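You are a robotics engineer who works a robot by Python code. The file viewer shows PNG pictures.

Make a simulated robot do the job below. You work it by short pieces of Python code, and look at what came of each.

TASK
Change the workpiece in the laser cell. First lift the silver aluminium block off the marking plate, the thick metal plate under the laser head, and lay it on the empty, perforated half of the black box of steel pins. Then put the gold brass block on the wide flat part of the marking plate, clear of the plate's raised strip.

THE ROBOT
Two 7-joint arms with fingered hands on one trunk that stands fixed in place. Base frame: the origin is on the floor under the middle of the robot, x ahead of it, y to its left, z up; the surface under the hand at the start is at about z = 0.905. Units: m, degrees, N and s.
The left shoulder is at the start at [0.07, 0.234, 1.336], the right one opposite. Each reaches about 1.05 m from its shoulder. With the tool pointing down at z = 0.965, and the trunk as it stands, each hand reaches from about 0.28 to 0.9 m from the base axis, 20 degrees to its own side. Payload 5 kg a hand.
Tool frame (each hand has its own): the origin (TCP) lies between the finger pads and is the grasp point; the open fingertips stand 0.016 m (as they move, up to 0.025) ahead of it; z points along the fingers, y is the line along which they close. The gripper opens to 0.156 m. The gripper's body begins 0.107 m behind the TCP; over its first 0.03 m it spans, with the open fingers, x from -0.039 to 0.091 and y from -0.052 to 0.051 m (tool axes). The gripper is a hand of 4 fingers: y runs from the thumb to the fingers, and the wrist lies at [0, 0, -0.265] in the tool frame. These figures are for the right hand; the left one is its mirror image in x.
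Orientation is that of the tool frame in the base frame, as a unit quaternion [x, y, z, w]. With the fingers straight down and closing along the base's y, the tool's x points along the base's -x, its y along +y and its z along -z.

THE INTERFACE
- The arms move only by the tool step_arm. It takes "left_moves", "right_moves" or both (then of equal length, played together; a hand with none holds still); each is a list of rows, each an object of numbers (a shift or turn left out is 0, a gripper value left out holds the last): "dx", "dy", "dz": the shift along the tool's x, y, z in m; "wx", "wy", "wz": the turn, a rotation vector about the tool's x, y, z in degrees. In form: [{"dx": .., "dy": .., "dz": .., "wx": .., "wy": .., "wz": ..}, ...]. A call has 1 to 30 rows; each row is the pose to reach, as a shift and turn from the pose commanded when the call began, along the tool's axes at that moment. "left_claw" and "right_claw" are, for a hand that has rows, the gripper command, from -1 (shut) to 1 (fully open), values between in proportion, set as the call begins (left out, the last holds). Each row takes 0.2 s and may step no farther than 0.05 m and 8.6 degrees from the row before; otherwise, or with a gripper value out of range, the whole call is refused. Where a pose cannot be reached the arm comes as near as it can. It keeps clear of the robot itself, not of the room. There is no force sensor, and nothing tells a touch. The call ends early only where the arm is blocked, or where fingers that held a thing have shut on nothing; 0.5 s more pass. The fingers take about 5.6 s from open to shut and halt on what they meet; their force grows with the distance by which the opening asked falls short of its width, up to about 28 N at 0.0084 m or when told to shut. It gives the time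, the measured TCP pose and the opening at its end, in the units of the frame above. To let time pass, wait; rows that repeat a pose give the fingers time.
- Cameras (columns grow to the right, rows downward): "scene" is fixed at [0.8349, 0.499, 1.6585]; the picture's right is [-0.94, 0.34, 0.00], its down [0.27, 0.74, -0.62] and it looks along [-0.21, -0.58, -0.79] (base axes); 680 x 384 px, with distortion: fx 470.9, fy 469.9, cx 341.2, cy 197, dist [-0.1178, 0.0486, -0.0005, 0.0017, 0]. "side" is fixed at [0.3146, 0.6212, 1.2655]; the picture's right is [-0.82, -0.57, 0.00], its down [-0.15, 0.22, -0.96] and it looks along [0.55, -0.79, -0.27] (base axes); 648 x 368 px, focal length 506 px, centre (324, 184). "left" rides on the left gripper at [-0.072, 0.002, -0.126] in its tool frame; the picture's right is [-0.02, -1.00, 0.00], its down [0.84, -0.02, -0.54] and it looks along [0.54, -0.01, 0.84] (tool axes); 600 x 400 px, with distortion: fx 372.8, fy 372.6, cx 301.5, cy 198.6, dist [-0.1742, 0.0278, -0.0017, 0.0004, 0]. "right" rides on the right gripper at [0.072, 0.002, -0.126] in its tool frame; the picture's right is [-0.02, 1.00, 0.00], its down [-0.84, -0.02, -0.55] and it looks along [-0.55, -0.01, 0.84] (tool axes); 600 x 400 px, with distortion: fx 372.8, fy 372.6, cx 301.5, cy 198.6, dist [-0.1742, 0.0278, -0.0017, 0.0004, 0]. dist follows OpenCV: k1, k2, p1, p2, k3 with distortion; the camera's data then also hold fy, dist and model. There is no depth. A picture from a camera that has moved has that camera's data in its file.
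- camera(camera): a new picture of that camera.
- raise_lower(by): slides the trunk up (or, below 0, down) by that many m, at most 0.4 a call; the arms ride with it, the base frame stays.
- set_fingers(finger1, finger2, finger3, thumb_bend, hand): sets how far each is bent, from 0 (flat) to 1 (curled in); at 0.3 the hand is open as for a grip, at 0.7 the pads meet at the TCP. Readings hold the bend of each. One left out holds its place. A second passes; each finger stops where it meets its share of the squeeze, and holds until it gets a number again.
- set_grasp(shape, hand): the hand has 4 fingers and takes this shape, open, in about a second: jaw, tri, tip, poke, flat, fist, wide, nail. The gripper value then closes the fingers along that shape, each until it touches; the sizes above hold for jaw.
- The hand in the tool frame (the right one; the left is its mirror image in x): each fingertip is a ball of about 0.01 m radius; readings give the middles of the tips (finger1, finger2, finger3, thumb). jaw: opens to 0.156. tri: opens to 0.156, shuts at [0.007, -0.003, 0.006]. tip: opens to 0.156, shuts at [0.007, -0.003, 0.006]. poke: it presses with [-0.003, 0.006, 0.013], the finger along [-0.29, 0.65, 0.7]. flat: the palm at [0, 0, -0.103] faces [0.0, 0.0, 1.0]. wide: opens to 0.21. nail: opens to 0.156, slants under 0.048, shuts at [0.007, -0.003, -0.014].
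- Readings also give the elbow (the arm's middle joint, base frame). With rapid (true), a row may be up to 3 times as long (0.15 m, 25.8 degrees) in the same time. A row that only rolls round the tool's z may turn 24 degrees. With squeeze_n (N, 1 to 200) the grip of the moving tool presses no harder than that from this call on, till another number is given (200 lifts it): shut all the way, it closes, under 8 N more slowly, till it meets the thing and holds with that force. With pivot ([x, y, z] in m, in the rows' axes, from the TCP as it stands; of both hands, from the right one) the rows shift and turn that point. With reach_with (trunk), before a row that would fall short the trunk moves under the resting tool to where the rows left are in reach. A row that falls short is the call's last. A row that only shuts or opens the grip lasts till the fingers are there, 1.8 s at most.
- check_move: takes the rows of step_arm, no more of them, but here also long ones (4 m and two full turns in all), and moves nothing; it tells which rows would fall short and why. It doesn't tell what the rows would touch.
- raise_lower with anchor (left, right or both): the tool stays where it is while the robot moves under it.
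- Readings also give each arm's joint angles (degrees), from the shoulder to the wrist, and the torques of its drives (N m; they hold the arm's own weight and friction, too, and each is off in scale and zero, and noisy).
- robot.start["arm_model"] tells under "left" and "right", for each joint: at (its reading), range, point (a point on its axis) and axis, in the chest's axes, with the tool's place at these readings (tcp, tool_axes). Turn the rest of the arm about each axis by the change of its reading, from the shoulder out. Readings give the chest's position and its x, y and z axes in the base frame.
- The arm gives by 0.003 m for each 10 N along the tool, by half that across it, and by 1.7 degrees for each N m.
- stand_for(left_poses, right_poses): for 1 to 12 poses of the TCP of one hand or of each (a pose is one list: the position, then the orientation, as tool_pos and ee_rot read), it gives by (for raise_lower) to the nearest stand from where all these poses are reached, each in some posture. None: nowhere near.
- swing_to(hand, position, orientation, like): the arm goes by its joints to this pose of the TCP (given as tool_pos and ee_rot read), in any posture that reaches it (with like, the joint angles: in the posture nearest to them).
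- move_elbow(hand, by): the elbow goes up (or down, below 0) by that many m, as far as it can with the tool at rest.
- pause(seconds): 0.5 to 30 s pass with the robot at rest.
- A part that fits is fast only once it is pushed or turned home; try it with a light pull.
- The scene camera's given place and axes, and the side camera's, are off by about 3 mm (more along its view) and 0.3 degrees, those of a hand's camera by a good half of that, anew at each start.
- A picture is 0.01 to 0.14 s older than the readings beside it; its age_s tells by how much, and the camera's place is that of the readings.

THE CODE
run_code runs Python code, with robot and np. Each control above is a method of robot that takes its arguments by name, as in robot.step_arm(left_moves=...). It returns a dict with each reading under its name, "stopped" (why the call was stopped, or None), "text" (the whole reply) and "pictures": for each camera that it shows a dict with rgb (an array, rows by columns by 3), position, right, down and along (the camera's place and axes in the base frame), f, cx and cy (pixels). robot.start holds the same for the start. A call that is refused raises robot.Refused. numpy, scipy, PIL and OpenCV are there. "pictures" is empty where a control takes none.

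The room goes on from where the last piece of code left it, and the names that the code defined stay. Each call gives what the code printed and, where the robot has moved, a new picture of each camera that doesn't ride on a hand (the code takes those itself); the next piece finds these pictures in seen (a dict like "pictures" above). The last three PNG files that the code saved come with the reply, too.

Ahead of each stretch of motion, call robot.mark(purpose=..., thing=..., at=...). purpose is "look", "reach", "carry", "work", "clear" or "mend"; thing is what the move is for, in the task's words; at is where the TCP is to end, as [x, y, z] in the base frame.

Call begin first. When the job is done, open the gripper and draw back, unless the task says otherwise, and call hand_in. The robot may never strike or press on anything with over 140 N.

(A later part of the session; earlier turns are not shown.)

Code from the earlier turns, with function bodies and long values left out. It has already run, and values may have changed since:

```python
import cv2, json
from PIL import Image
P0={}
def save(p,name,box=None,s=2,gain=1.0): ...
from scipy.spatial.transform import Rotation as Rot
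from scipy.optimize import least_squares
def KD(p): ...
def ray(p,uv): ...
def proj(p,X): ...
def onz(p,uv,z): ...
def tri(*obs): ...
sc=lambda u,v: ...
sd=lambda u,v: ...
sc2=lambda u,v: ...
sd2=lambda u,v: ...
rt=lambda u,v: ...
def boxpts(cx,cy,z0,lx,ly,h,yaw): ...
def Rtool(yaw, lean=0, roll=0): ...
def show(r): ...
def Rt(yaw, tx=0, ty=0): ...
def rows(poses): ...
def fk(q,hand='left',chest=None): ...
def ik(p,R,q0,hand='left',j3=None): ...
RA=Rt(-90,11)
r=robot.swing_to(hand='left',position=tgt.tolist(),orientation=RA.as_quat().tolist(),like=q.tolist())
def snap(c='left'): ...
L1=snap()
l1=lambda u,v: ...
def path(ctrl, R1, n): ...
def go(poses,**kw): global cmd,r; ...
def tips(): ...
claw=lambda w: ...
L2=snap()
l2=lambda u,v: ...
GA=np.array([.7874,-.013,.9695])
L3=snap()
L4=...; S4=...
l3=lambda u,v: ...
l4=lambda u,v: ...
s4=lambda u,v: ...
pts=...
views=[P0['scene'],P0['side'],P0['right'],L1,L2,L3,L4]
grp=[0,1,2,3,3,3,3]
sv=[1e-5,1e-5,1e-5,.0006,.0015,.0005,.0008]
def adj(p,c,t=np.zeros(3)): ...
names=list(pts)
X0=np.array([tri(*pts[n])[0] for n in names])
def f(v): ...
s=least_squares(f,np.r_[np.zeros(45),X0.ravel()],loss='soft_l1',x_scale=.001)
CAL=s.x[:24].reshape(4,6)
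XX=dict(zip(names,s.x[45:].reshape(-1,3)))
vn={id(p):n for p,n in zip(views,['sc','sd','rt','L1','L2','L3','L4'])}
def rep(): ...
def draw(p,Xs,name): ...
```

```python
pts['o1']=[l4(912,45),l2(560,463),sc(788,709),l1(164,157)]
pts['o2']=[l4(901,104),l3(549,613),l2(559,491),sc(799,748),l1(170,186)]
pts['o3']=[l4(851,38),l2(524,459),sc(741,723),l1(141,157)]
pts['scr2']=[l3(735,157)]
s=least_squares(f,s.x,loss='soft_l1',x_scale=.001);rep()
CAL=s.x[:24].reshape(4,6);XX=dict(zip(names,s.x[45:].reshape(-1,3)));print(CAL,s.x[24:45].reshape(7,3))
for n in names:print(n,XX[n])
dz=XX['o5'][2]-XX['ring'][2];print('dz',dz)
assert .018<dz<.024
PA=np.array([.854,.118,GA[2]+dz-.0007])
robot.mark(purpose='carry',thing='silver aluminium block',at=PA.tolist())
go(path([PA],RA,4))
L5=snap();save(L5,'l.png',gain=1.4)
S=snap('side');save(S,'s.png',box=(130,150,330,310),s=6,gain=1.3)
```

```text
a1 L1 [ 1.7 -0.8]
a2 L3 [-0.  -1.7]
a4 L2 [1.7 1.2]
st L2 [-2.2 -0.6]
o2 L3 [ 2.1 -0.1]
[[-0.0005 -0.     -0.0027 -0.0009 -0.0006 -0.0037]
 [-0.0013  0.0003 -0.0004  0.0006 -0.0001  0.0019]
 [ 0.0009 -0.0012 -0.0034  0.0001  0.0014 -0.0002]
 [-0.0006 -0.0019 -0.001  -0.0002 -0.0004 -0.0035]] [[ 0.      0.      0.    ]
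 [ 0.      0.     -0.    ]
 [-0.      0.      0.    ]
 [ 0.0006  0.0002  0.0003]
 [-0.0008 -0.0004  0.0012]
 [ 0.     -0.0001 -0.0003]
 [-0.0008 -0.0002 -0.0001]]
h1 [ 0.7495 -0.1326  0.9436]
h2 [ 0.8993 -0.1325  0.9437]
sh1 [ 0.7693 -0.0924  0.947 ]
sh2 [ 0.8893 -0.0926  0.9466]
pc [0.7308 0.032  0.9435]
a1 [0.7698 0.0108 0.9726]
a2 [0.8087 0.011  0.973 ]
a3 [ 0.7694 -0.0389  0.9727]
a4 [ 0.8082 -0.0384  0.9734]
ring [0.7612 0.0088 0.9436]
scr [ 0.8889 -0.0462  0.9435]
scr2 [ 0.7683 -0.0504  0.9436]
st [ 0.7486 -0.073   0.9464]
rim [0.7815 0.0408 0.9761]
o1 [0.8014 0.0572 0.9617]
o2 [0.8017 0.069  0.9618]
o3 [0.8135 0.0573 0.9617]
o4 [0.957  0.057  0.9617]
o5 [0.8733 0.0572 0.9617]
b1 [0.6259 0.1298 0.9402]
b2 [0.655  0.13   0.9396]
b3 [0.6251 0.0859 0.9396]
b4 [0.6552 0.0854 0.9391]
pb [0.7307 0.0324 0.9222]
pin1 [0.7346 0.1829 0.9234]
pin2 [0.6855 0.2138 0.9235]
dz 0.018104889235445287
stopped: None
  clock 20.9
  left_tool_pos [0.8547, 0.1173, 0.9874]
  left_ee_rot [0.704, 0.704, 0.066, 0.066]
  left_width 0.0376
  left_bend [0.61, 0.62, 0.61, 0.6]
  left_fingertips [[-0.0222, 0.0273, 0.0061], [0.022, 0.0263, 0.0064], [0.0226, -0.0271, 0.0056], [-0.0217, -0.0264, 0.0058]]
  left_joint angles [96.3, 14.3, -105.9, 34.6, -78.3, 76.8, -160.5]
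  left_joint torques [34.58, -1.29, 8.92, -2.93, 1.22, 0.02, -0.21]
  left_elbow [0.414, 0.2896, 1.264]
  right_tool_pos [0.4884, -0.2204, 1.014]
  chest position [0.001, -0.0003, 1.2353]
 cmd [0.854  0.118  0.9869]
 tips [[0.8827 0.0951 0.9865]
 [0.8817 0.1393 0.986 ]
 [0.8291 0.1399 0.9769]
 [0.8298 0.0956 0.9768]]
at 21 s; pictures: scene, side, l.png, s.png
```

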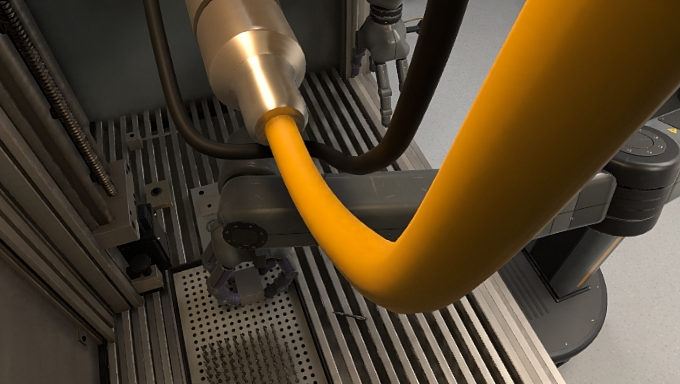

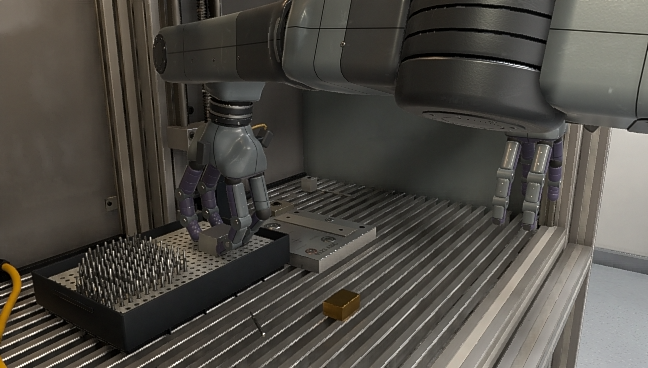

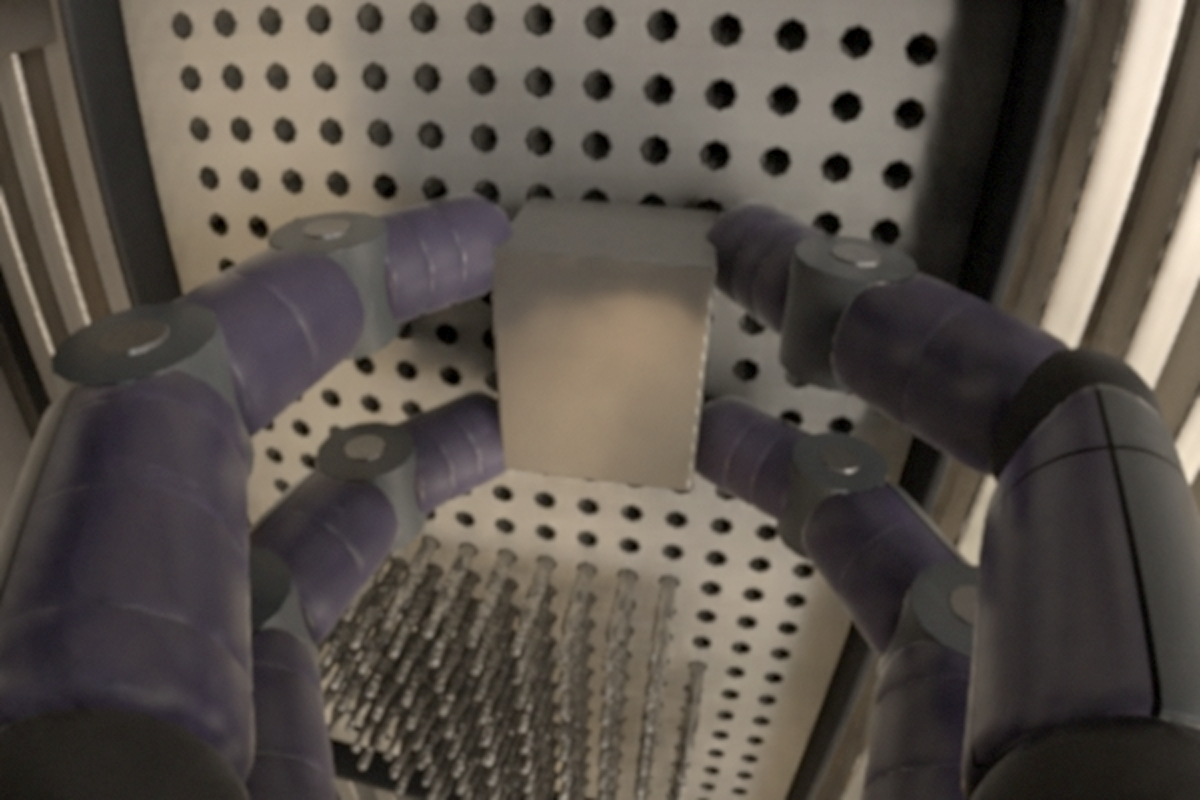

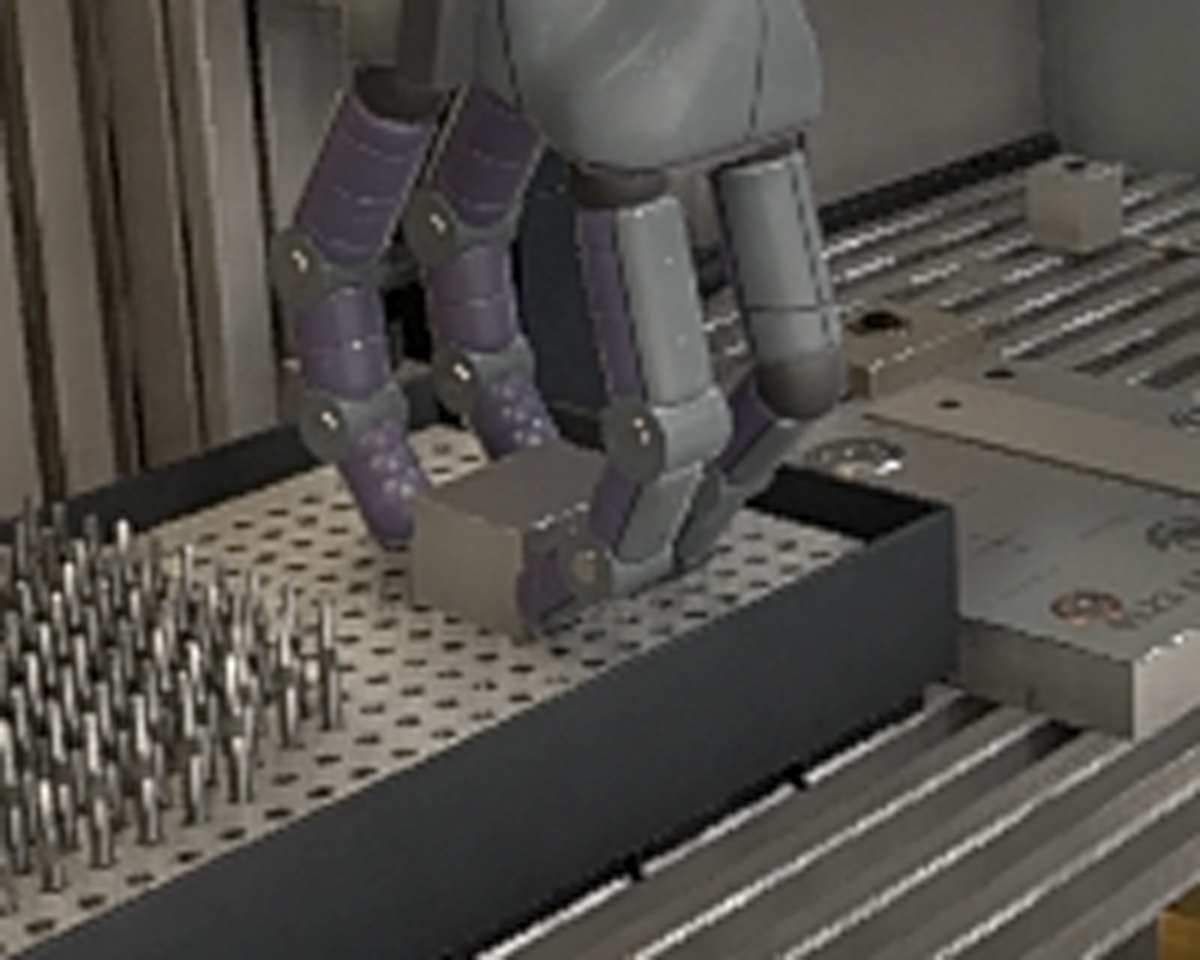

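```python
RB=Rt(-90,5)
ps=path([[.851,.118,1.012],[.848,.118,1.034],[.70,.110,1.03],[.638,.108,1.0],[.638,.108,.975]],RB,17)
t=robot.check_move(left_moves=rows(ps+[([.6395,.108,.9415],RB),([.6395,.108,.99],RB),([.79,-.02,.99],RB),([.79,-.02,.962],RB)]))['text'];print(t)
print(np.array([p for p,_ in ps]))
assert t.startswith('every')
robot.mark(purpose='clear',thing='silver aluminium block',at=PA.tolist())
go([(PA,RA)],left_claw=claw(.052))
assert r['left_width']>.048
robot.mark(purpose='reach',thing='gold brass block',at=[.6395,.108,.9415])
go(ps)
L6=snap();save(L6,'l.png',gain=1.4)
S=snap('side');save(S,'s.png',box=(170,170,420,340),s=5,gain=1.3)
```

```text
every row is in reach
left fingertips at the last pose, as now bent (base frame): [[0.817, -0.042, 0.958], [0.817, 0.002, 0.958], [0.764, 0.002, 0.954], [0.764, -0.042, 0.954]]
[[0.8537 0.118  0.9896]
 [0.8527 0.118  0.9974]
 [0.8513 0.118  1.0094]
 [0.8486 0.118  1.0249]
 [0.8309 0.1171 1.0306]
 [0.8098 0.1159 1.0321]
 [0.7869 0.1147 1.0323]
 [0.763  0.1134 1.0316]
 [0.7388 0.1121 1.0301]
 [0.7151 0.111  1.0274]
 [0.6926 0.1099 1.0231]
 [0.6725 0.1091 1.0166]
 [0.6561 0.1086 1.0073]
 [0.6448 0.1082 0.9962]
 [0.6395 0.108  0.9854]
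 [0.6381 0.108  0.9777]
 [0.638  0.108  0.975 ]]
stopped: None
  clock 22.1
  left_tool_pos [0.8533, 0.1178, 0.9862]
  left_ee_rot [0.704, 0.704, 0.066, 0.066]
  left_width 0.0525
  left_bend [0.57, 0.57, 0.57, 0.56]
  left_fingertips [[-0.0216, 0.035, 0.0057], [0.0224, 0.0348, 0.0058], [0.022, -0.0348, 0.0063], [-0.0224, -0.0364, 0.0057]]
  left_joint angles [96.3, 14.5, -105.9, 35.0, -78.3, 76.6, -160.3]
  left_joint torques [36.56, -0.46, 9.04, -3.33, 1.25, 0.01, -0.19]
  left_elbow [0.418, 0.2907, 1.266]
  right_tool_pos [0.4888, -0.2204, 1.0138]
  chest position [0.0015, -0.0002, 1.2352]
 cmd [0.854  0.118  0.9869]
 tips [[0.8887 0.0962 0.9871]
 [0.8886 0.1402 0.987 ]
 [0.8203 0.1398 0.9735]
 [0.8186 0.0954 0.9738]]
stopped: None
  clock 25.9
  left_tool_pos [0.6376, 0.1069, 0.9748]
  left_ee_rot [0.706, 0.707, 0.034, 0.031]
  left_width 0.0528
  left_bend [0.57, 0.57, 0.57, 0.56]
  left_fingertips [[-0.0216, 0.035, 0.0057], [0.0224, 0.0348, 0.0058], [0.022, -0.0348, 0.0063], [-0.0224, -0.0364, 0.0057]]
  left_joint angles [106.2, 39.6, -110.4, 89.3, -81.3, 77.0, -132.7]
  left_joint torques [27.84, -1.09, 13.95, -2.14, 1.12, 0.01, -0.16]
  left_elbow [0.3522, 0.436, 1.3072]
  right_tool_pos [0.4888, -0.2205, 1.0138]
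  chest position [0.0015, -0.0003, 1.2347]
 cmd [0.638 0.108 0.975]
 tips [[0.673  0.0854 0.9722]
 [0.6727 0.1294 0.9723]
 [0.6035 0.1289 0.9654]
 [0.6019 0.0845 0.9657]]
at 26 s; pictures: scene, side, l.png, s.png
```

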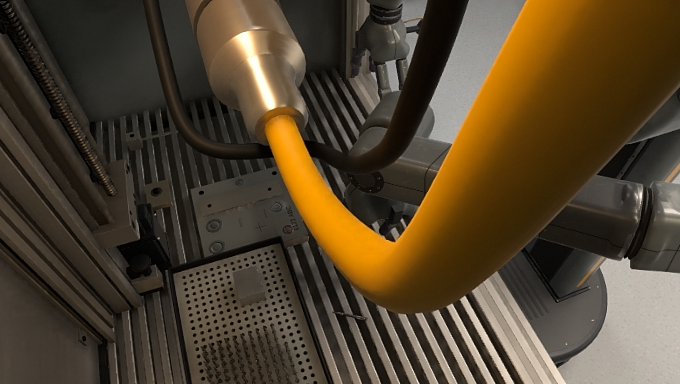

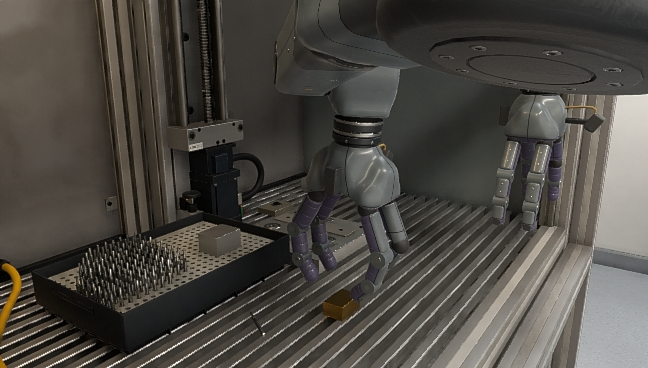

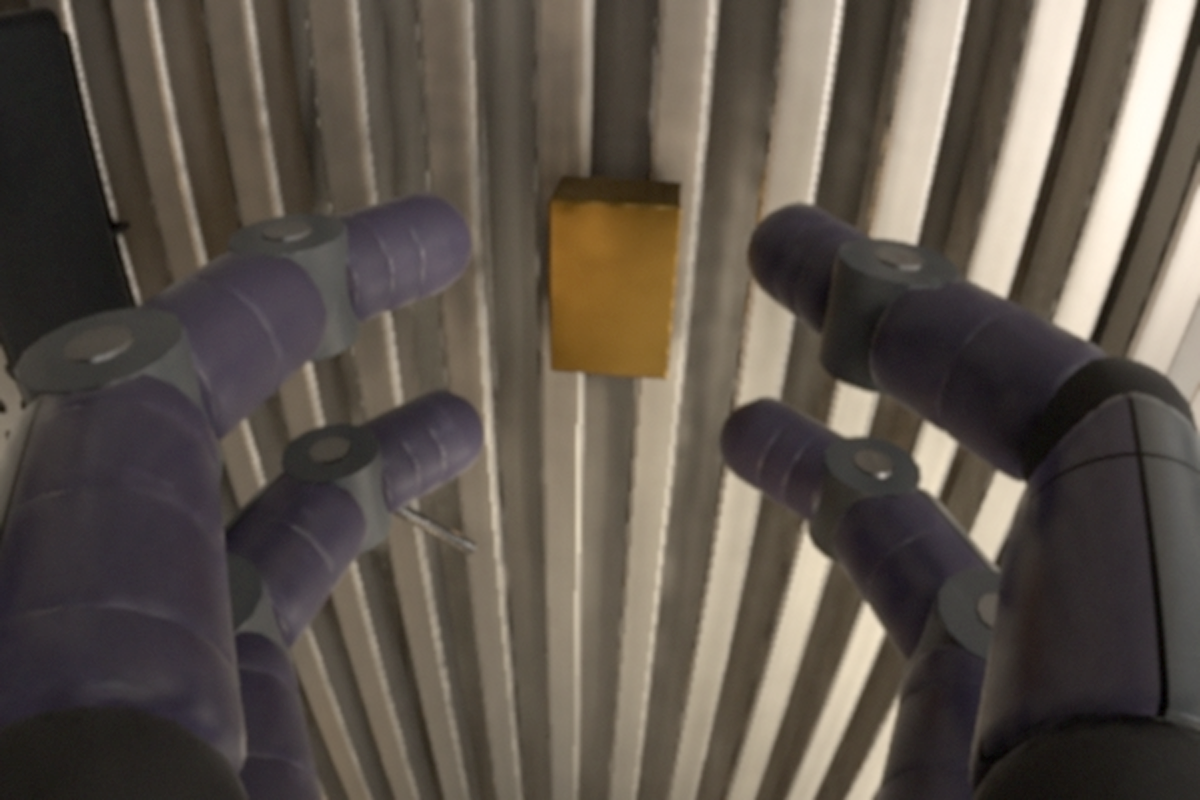

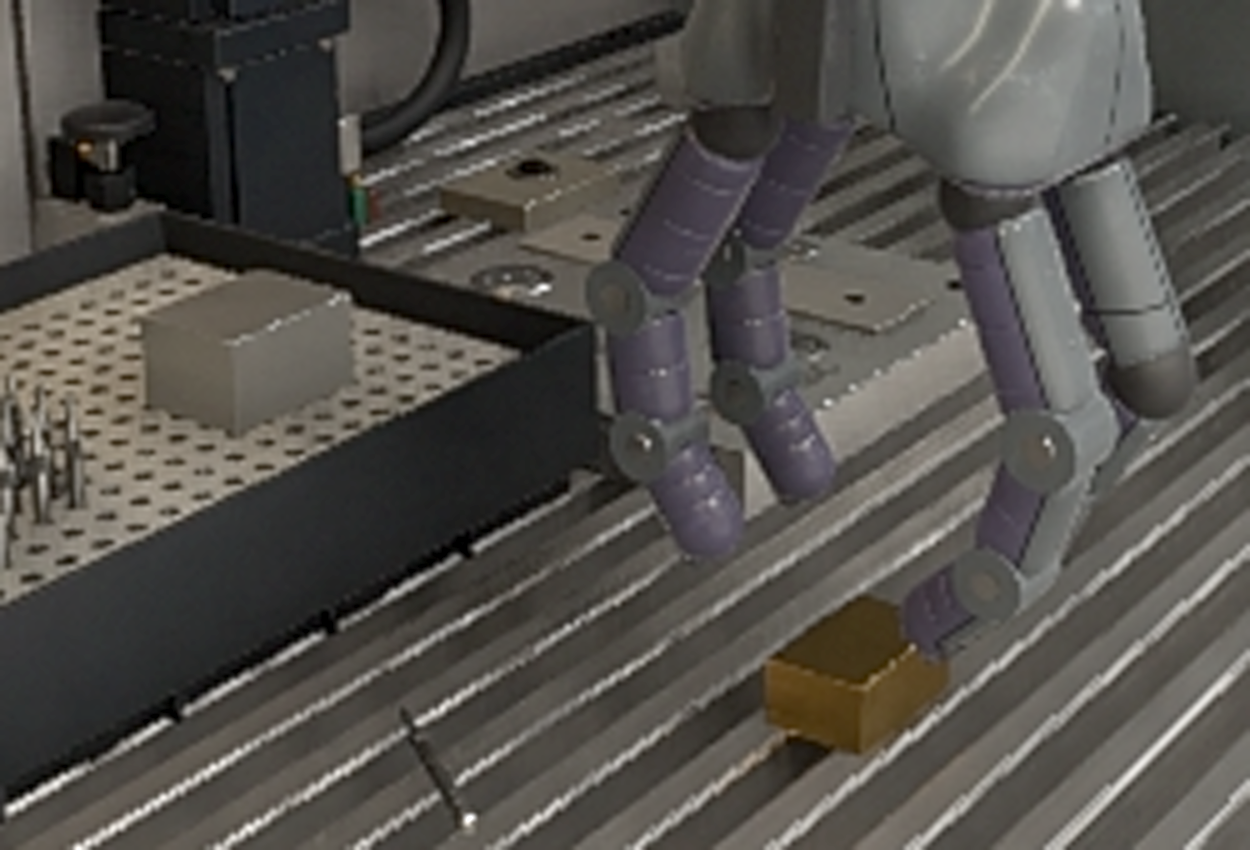

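```python
A6=adj(L6,CAL[3]);AS=adj(P0['side'],CAL[1])
Q=[]
for a,b in [((665,378),(783,893)),((553,369),(652,853)),((679,207),(906,802)),((551,199),(785,765))]:
    X=tri((A6,(a[0]/2,a[1]/2)),(AS,sd(*b)[1]));Q.append(X[0]);print(X,onz(A6,(a[0]/2,a[1]/2),.94))
print(np.mean(Q,0),L6['position'])
print(tri((A6,(340,92)),(AS,sd(908,880)[1])))
```

```text
(array([0.6259, 0.1297, 0.9401]), [0.0002, 0.0002]) [0.6258 0.1297 0.94  ]
(array([0.6544, 0.1301, 0.9395]), [0.0005, 0.0005]) [0.6538 0.1295 0.94  ]
(array([0.6259, 0.0859, 0.9395]), [0.0, 0.0]) [0.6259 0.0858 0.94  ]
(array([0.6539, 0.0858, 0.9393]), [0.0003, 0.0003]) [0.6541 0.0857 0.94  ]
[0.64   0.1079 0.9396] [0.6284 0.0353 1.0985]
(array([0.6255, 0.0856, 0.9228]), [0.0002, 0.0002])
at 26 s; pictures: none, as the robot has not moved
```

```python
GB=np.array([.6398,.1083,.9405])
robot.mark(purpose='reach',thing='gold brass block',at=GB.tolist())
go(path([GB],RB,6),left_claw=claw(.042))
go([(GB,RB)],left_claw=-1,squeeze_n=14)
L7=snap();save(L7,'l.png',gain=1.4)
S=snap('side');save(S,'s.png',box=(270,230,420,340),s=8,gain=1.3)
```

```text
stopped: None
  clock 27.5
  left_tool_pos [0.6398, 0.1087, 0.941]
  left_ee_rot [0.706, 0.707, 0.034, 0.032]
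  left_width 0.0433
  left_bend [0.59, 0.59, 0.59, 0.59]
  left_fingertips [[-0.022, 0.0308, 0.006], [0.022, 0.0305, 0.0053], [0.0216, -0.0306, 0.0065], [-0.0227, -0.0308, 0.0056]]
  left_joint angles [104.4, 38.9, -112.3, 88.8, -82.4, 73.8, -132.5]
  left_joint torques [27.62, -2.2, 13.93, -2.57, 1.12, -0.02, -0.23]
  left_elbow [0.359, 0.4321, 1.296]
  right_tool_pos [0.4887, -0.2203, 1.0139]
  chest position [0.0008, -0.0001, 1.2348]
 cmd [0.6398 0.1083 0.9405]
 tips [[0.6711 0.0868 0.9378]
 [0.6706 0.1308 0.9386]
 [0.6099 0.1303 0.9317]
 [0.6097 0.086  0.9325]]
stopped: None
  clock 28.8
  left_tool_pos [0.6398, 0.1085, 0.9405]
  left_ee_rot [0.706, 0.707, 0.034, 0.032]
  left_width 0.0277
  left_bend [0.64, 0.64, 0.64, 0.63]
  left_fingertips [[-0.0226, 0.0214, 0.0056], [0.0226, 0.022, 0.0058], [0.0222, -0.022, 0.0058], [-0.0218, -0.0219, 0.0059]]
  left_joint angles [104.3, 38.9, -112.3, 88.8, -82.4, 73.8, -132.5]
  left_joint torques [28.26, -1.04, 14.27, -2.34, 1.18, -0.05, -0.23]
  left_elbow [0.3578, 0.432, 1.2975]
  right_tool_pos [0.4886, -0.2204, 1.0139]
  chest position [0.0007, -0.0002, 1.2348]
 cmd [0.6398 0.1083 0.9405]
 tips [[0.6617 0.0859 0.9369]
 [0.6622 0.1311 0.9368]
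 [0.6184 0.1307 0.9327]
 [0.6186 0.0867 0.9325]]
at 29 s; pictures: scene, side, l.png, s.png
```

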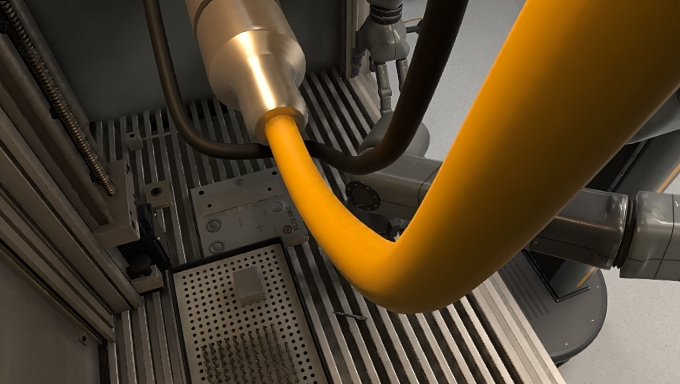

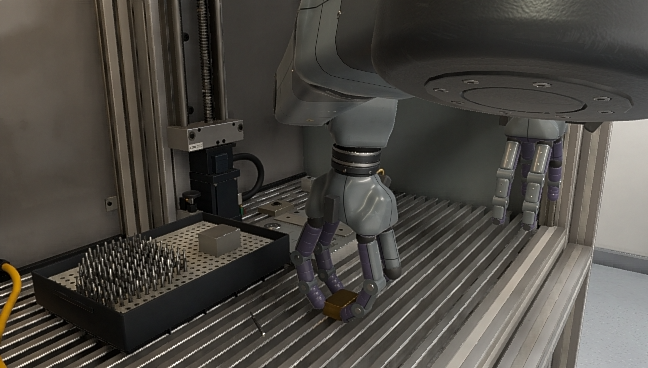

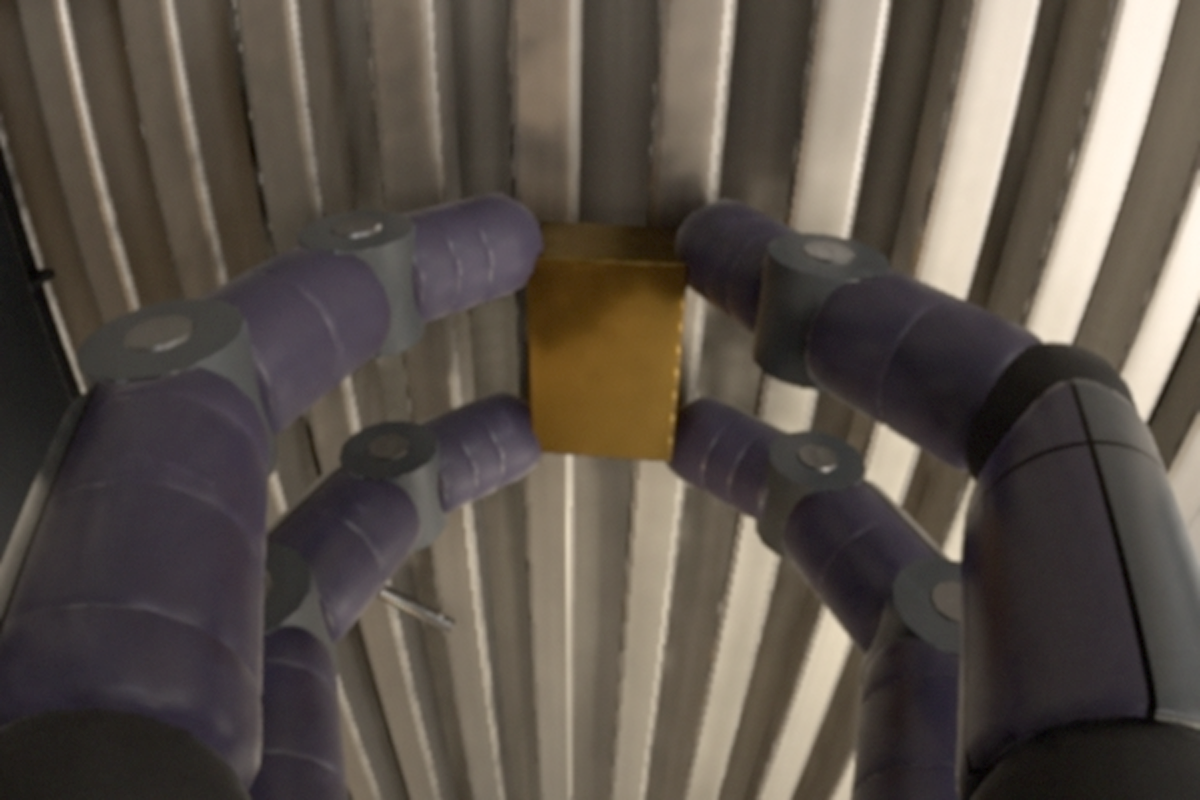

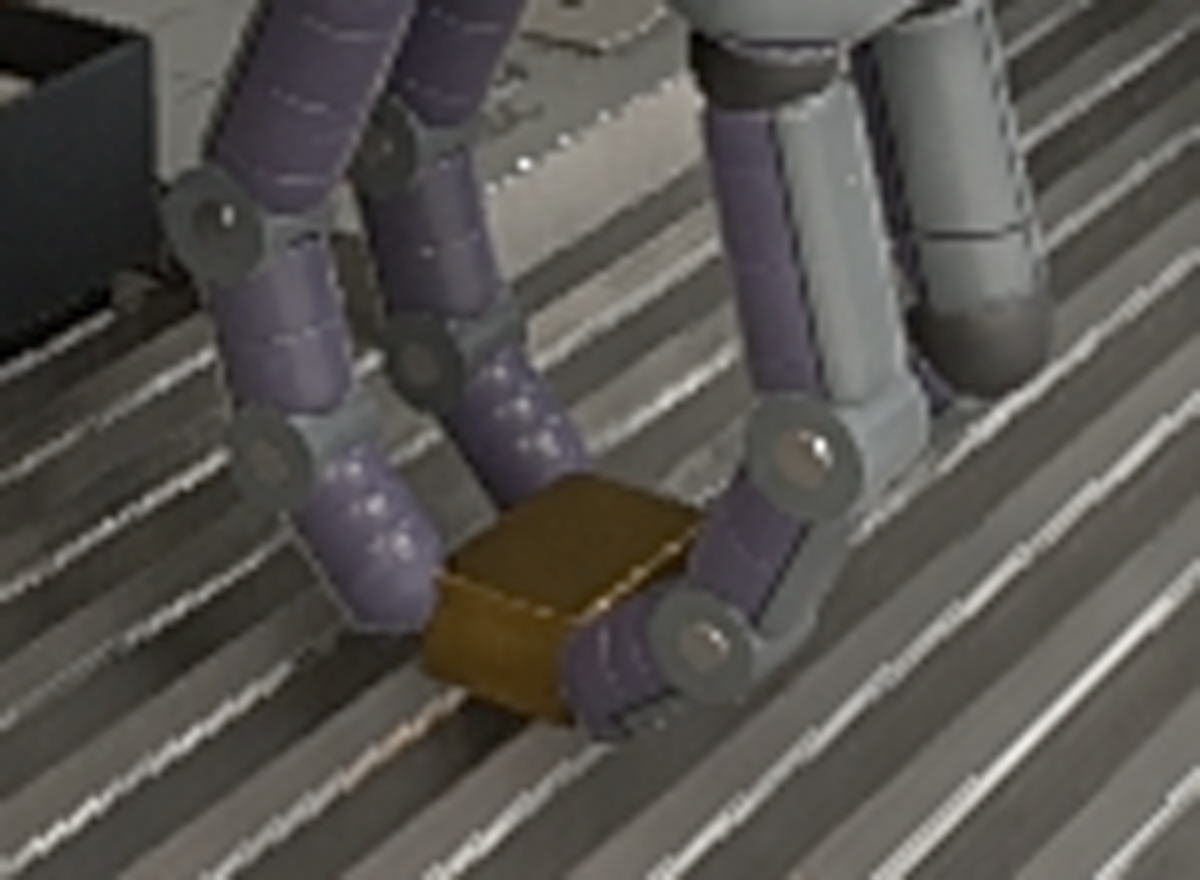

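```python
PB=np.array([.795,-.018,GB[2]+.0213-.0005])
ps=path([[.6398,.1083,.965],[.645,.10,.98],[.69,-.018,.984],[.795,-.018,.984],[.795,-.018,.970]],RB,19)
t=robot.check_move(left_moves=rows(ps+[(PB,RB)]))['text'];print(t)
print(np.array([p for p,_ in ps]))
assert t.startswith('every')
robot.mark(purpose='carry',thing='gold brass block',at=PB.tolist())
go(ps)
L8=snap();save(L8,'l.png',gain=1.4)
S=snap('side');save(S,'s.png',box=(240,170,390,290),s=8,gain=1.3)
```

```text
every row is in reach
left fingertips at the last pose, as now bent (base frame): [[0.817, -0.04, 0.957], [0.817, 0.004, 0.957], [0.774, 0.004, 0.953], [0.774, -0.04, 0.953]]
[[ 0.6398  0.1083  0.9426]
 [ 0.6399  0.1082  0.9486]
 [ 0.6403  0.1076  0.958 ]
 [ 0.6417  0.1052  0.9701]
 [ 0.6469  0.094   0.9772]
 [ 0.6531  0.0784  0.9796]
 [ 0.6598  0.0611  0.9811]
 [ 0.6669  0.0427  0.9819]
 [ 0.6752  0.024   0.9826]
 [ 0.6869  0.007   0.9832]
 [ 0.7021 -0.0066  0.9836]
 [ 0.7199 -0.0149  0.9839]
 [ 0.7382 -0.0179  0.984 ]
 [ 0.7553 -0.018   0.9838]
 [ 0.7702 -0.018   0.9826]
 [ 0.7824 -0.018   0.9804]
 [ 0.791  -0.018   0.9767]
 [ 0.7947 -0.018   0.9721]
 [ 0.795  -0.018   0.97  ]]
stopped: None
  clock 33.1
  left_tool_pos [0.7944, -0.019, 0.9695]
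  left_ee_rot [0.706, 0.707, 0.031, 0.03]
  left_width 0.0272
  left_bend [0.64, 0.64, 0.64, 0.63]
  left_fingertips [[-0.0226, 0.0214, 0.0056], [0.0221, 0.0218, 0.005], [0.0222, -0.022, 0.0058], [-0.0218, -0.0219, 0.0059]]
  left_joint angles [95.6, 2.8, -107.4, 33.5, -75.1, 81.1, -150.4]
  left_joint torques [37.58, 0.82, 9.14, -3.59, 1.26, -0.05, -0.11]
  left_elbow [0.4227, 0.2178, 1.2604]
  right_tool_pos [0.489, -0.2205, 1.0137]
  chest position [0.0011, -0.0003, 1.2352]
 cmd [ 0.795 -0.018  0.97 ]
 tips [[ 0.8162 -0.0416  0.9657]
 [ 0.8165  0.0031  0.9664]
 [ 0.7729  0.0032  0.9619]
 [ 0.7731 -0.0408  0.9617]]
at 33 s; pictures: scene, side, l.png, s.png
```

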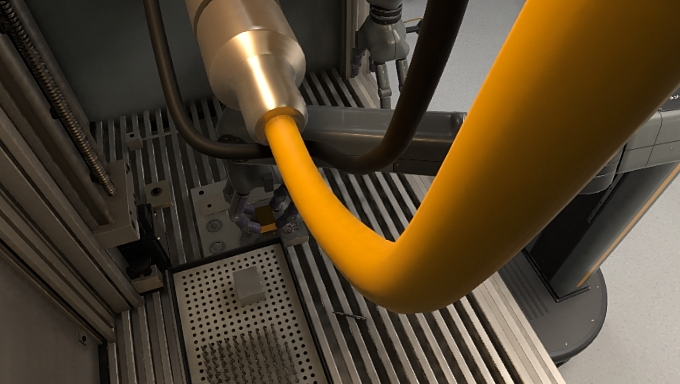

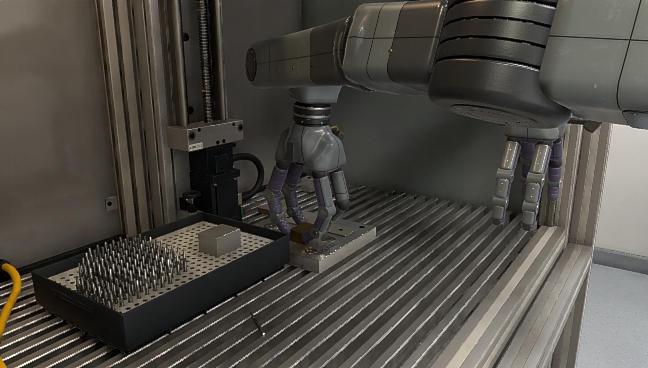

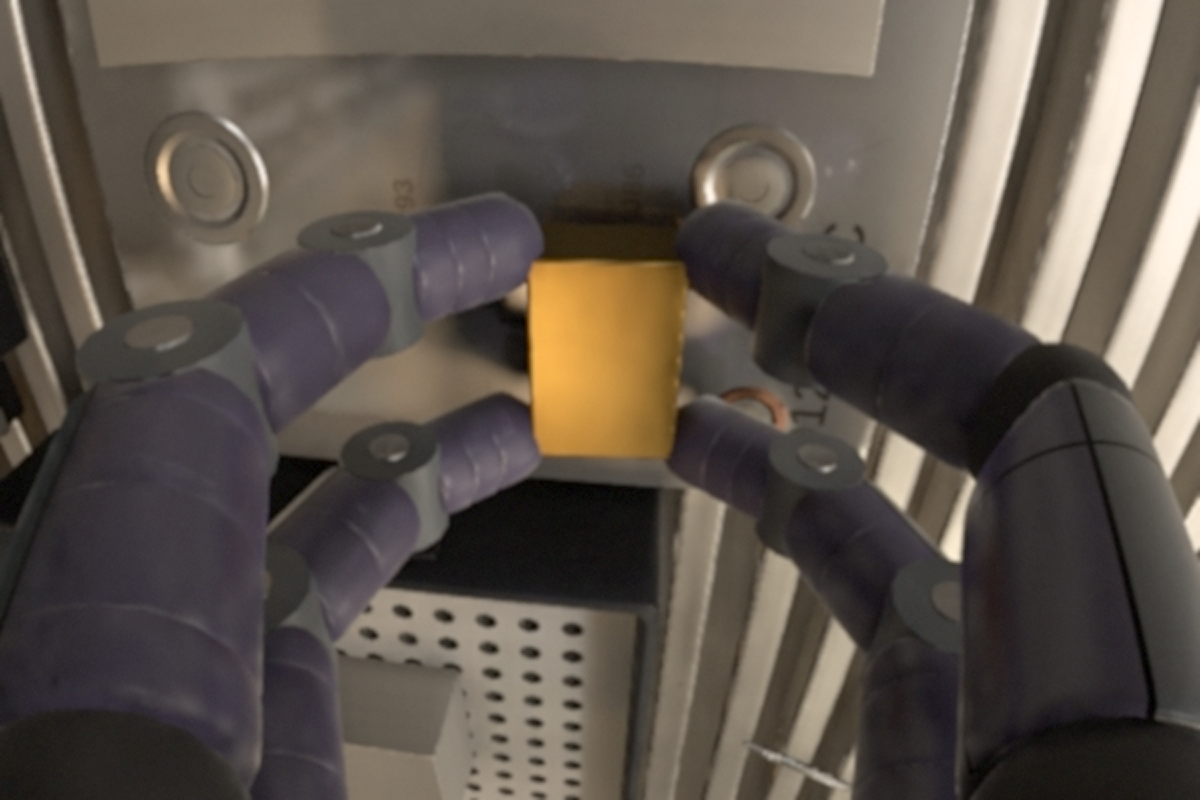

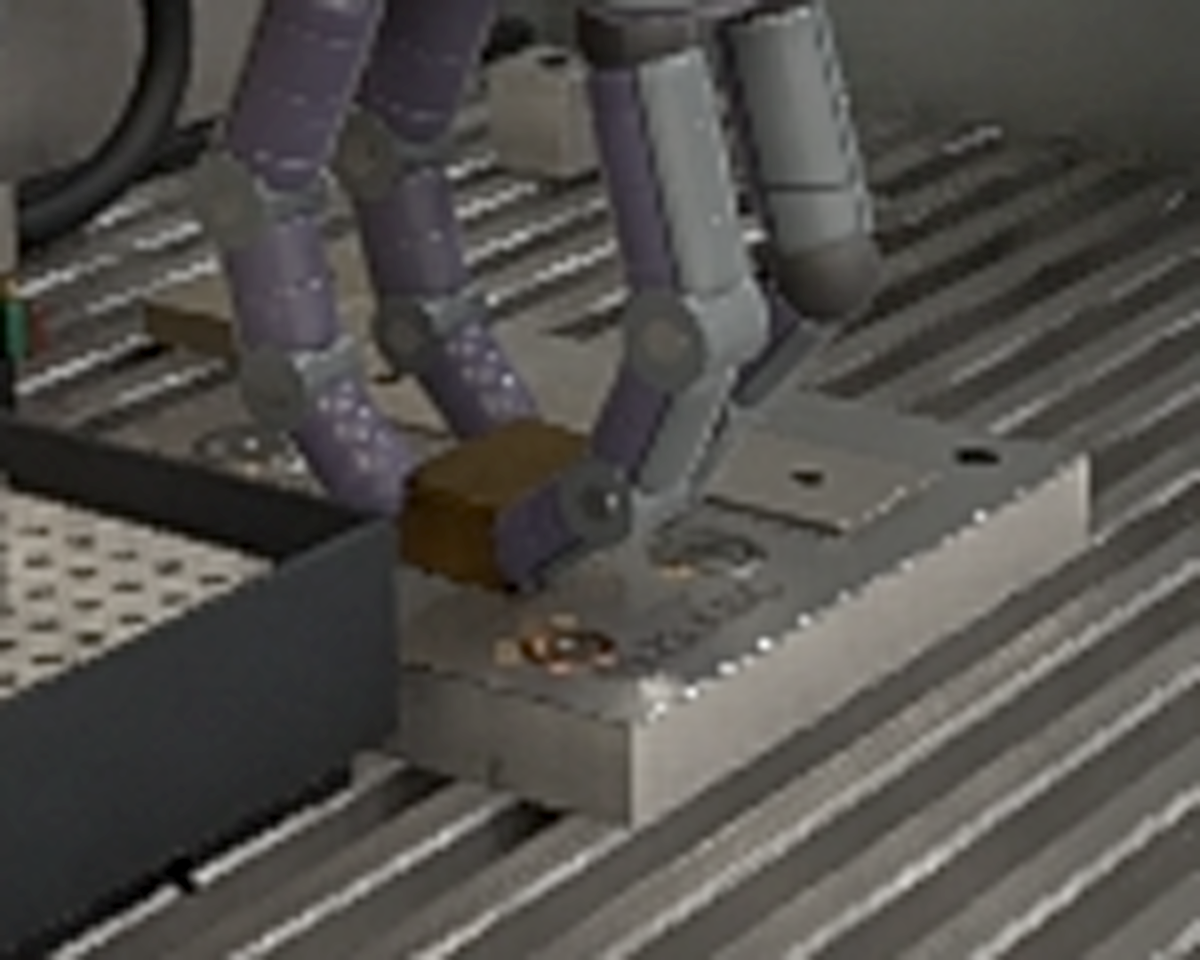

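```python
PB=np.array([.795,-.018,.9617])
robot.mark(purpose='carry',thing='gold brass block',at=PB.tolist())
go(path([PB],RB,4))
S=snap('side');save(S,'s.png',box=(240,170,390,290),s=8,gain=1.3)
```

```text
stopped: None
  clock 34.0
  left_tool_pos [0.7951, -0.0176, 0.9647]
  left_ee_rot [0.706, 0.707, 0.032, 0.031]
  left_width 0.0274
  left_bend [0.64, 0.64, 0.64, 0.63]
  left_fingertips [[-0.0226, 0.0214, 0.0056], [0.0221, 0.0218, 0.005], [0.0213, -0.0216, 0.0054], [-0.0218, -0.0219, 0.0059]]
  left_joint angles [95.1, 2.6, -107.4, 33.2, -75.2, 80.7, -150.5]
  left_joint torques [32.44, -1.28, 8.19, -2.66, 1.38, 0.31, -0.21]
  left_elbow [0.4257, 0.2185, 1.2609]
  right_tool_pos [0.4884, -0.2203, 1.0141]
  chest position [0.0016, -0.0008, 1.2354]
 cmd [ 0.795  -0.018   0.9617]
 tips [[ 0.8169 -0.0402  0.961 ]
 [ 0.8172  0.0045  0.9617]
 [ 0.774   0.0037  0.9574]
 [ 0.7738 -0.0394  0.9568]]
at 34 s; pictures: scene, side, s.png
```

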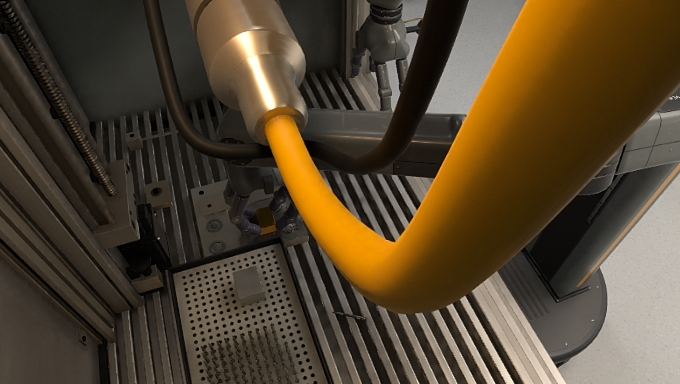

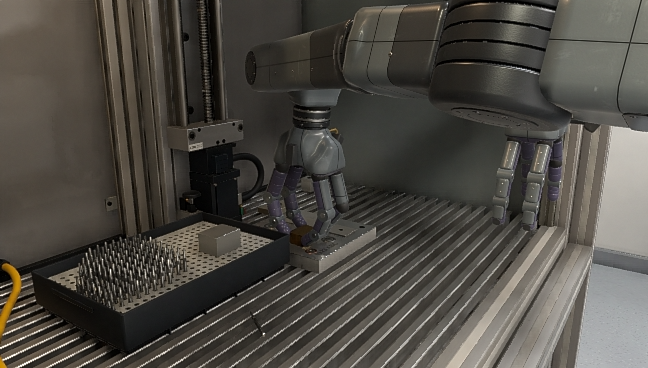

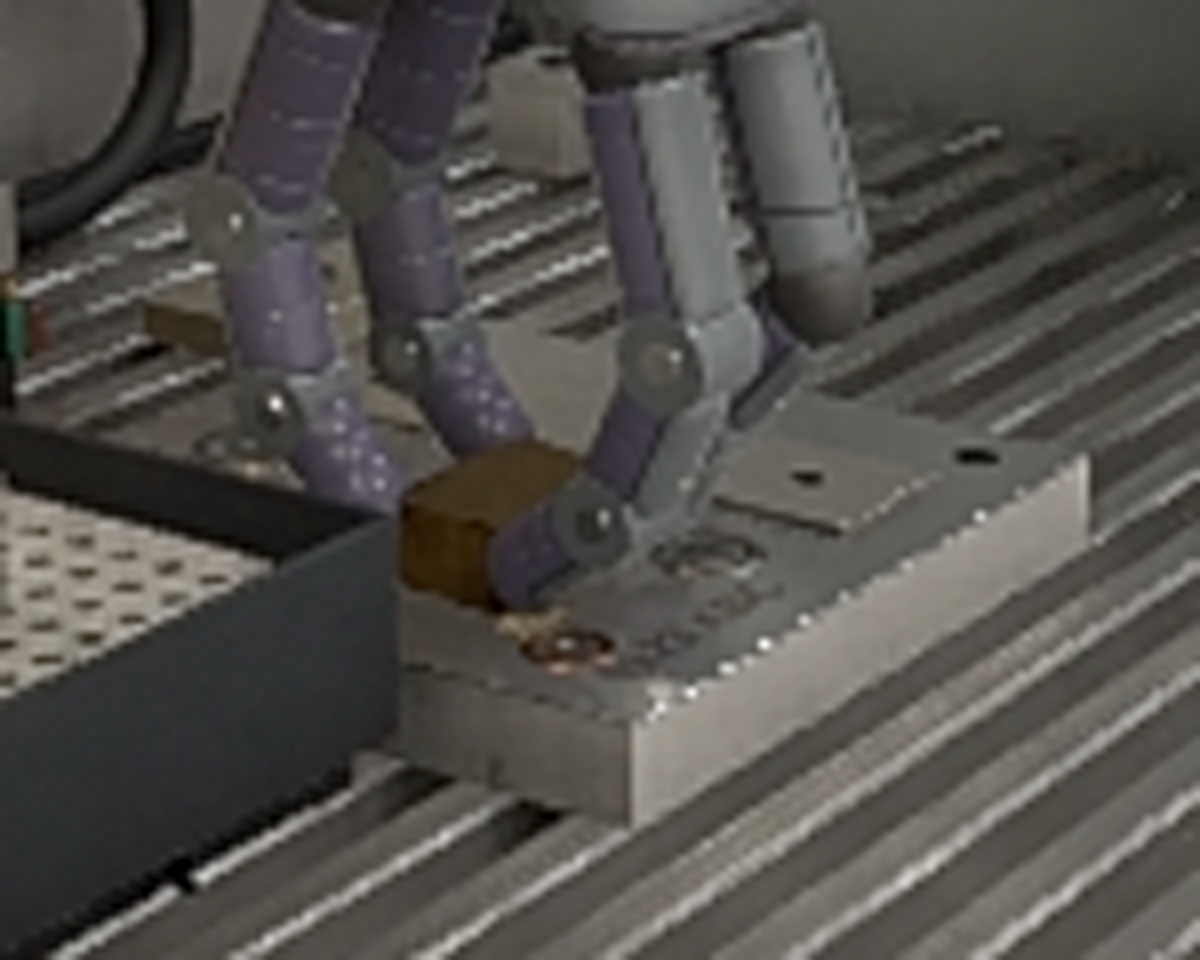

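```python
L9=snap();save(L9,'l.png',box=(200,30,450,260),s=5,gain=1.5);print(L9['position'],L8['position'],L7['position'])
ims=[snap('side')['rgb'].astype(float) for _ in range(4)]
save(np.mean(ims,0).astype(np.uint8),'s.png',box=(275,210,355,270),s=15,gain=1.6)
save(S4,'s4.png',box=(255,205,355,270),s=12,gain=1.3)
```

```text
[ 0.7862 -0.0906  1.0889] [ 0.7867 -0.0909  1.0946] [0.6306 0.0362 1.0659]
at 34 s; pictures: l.png, s.png, s4.png
```

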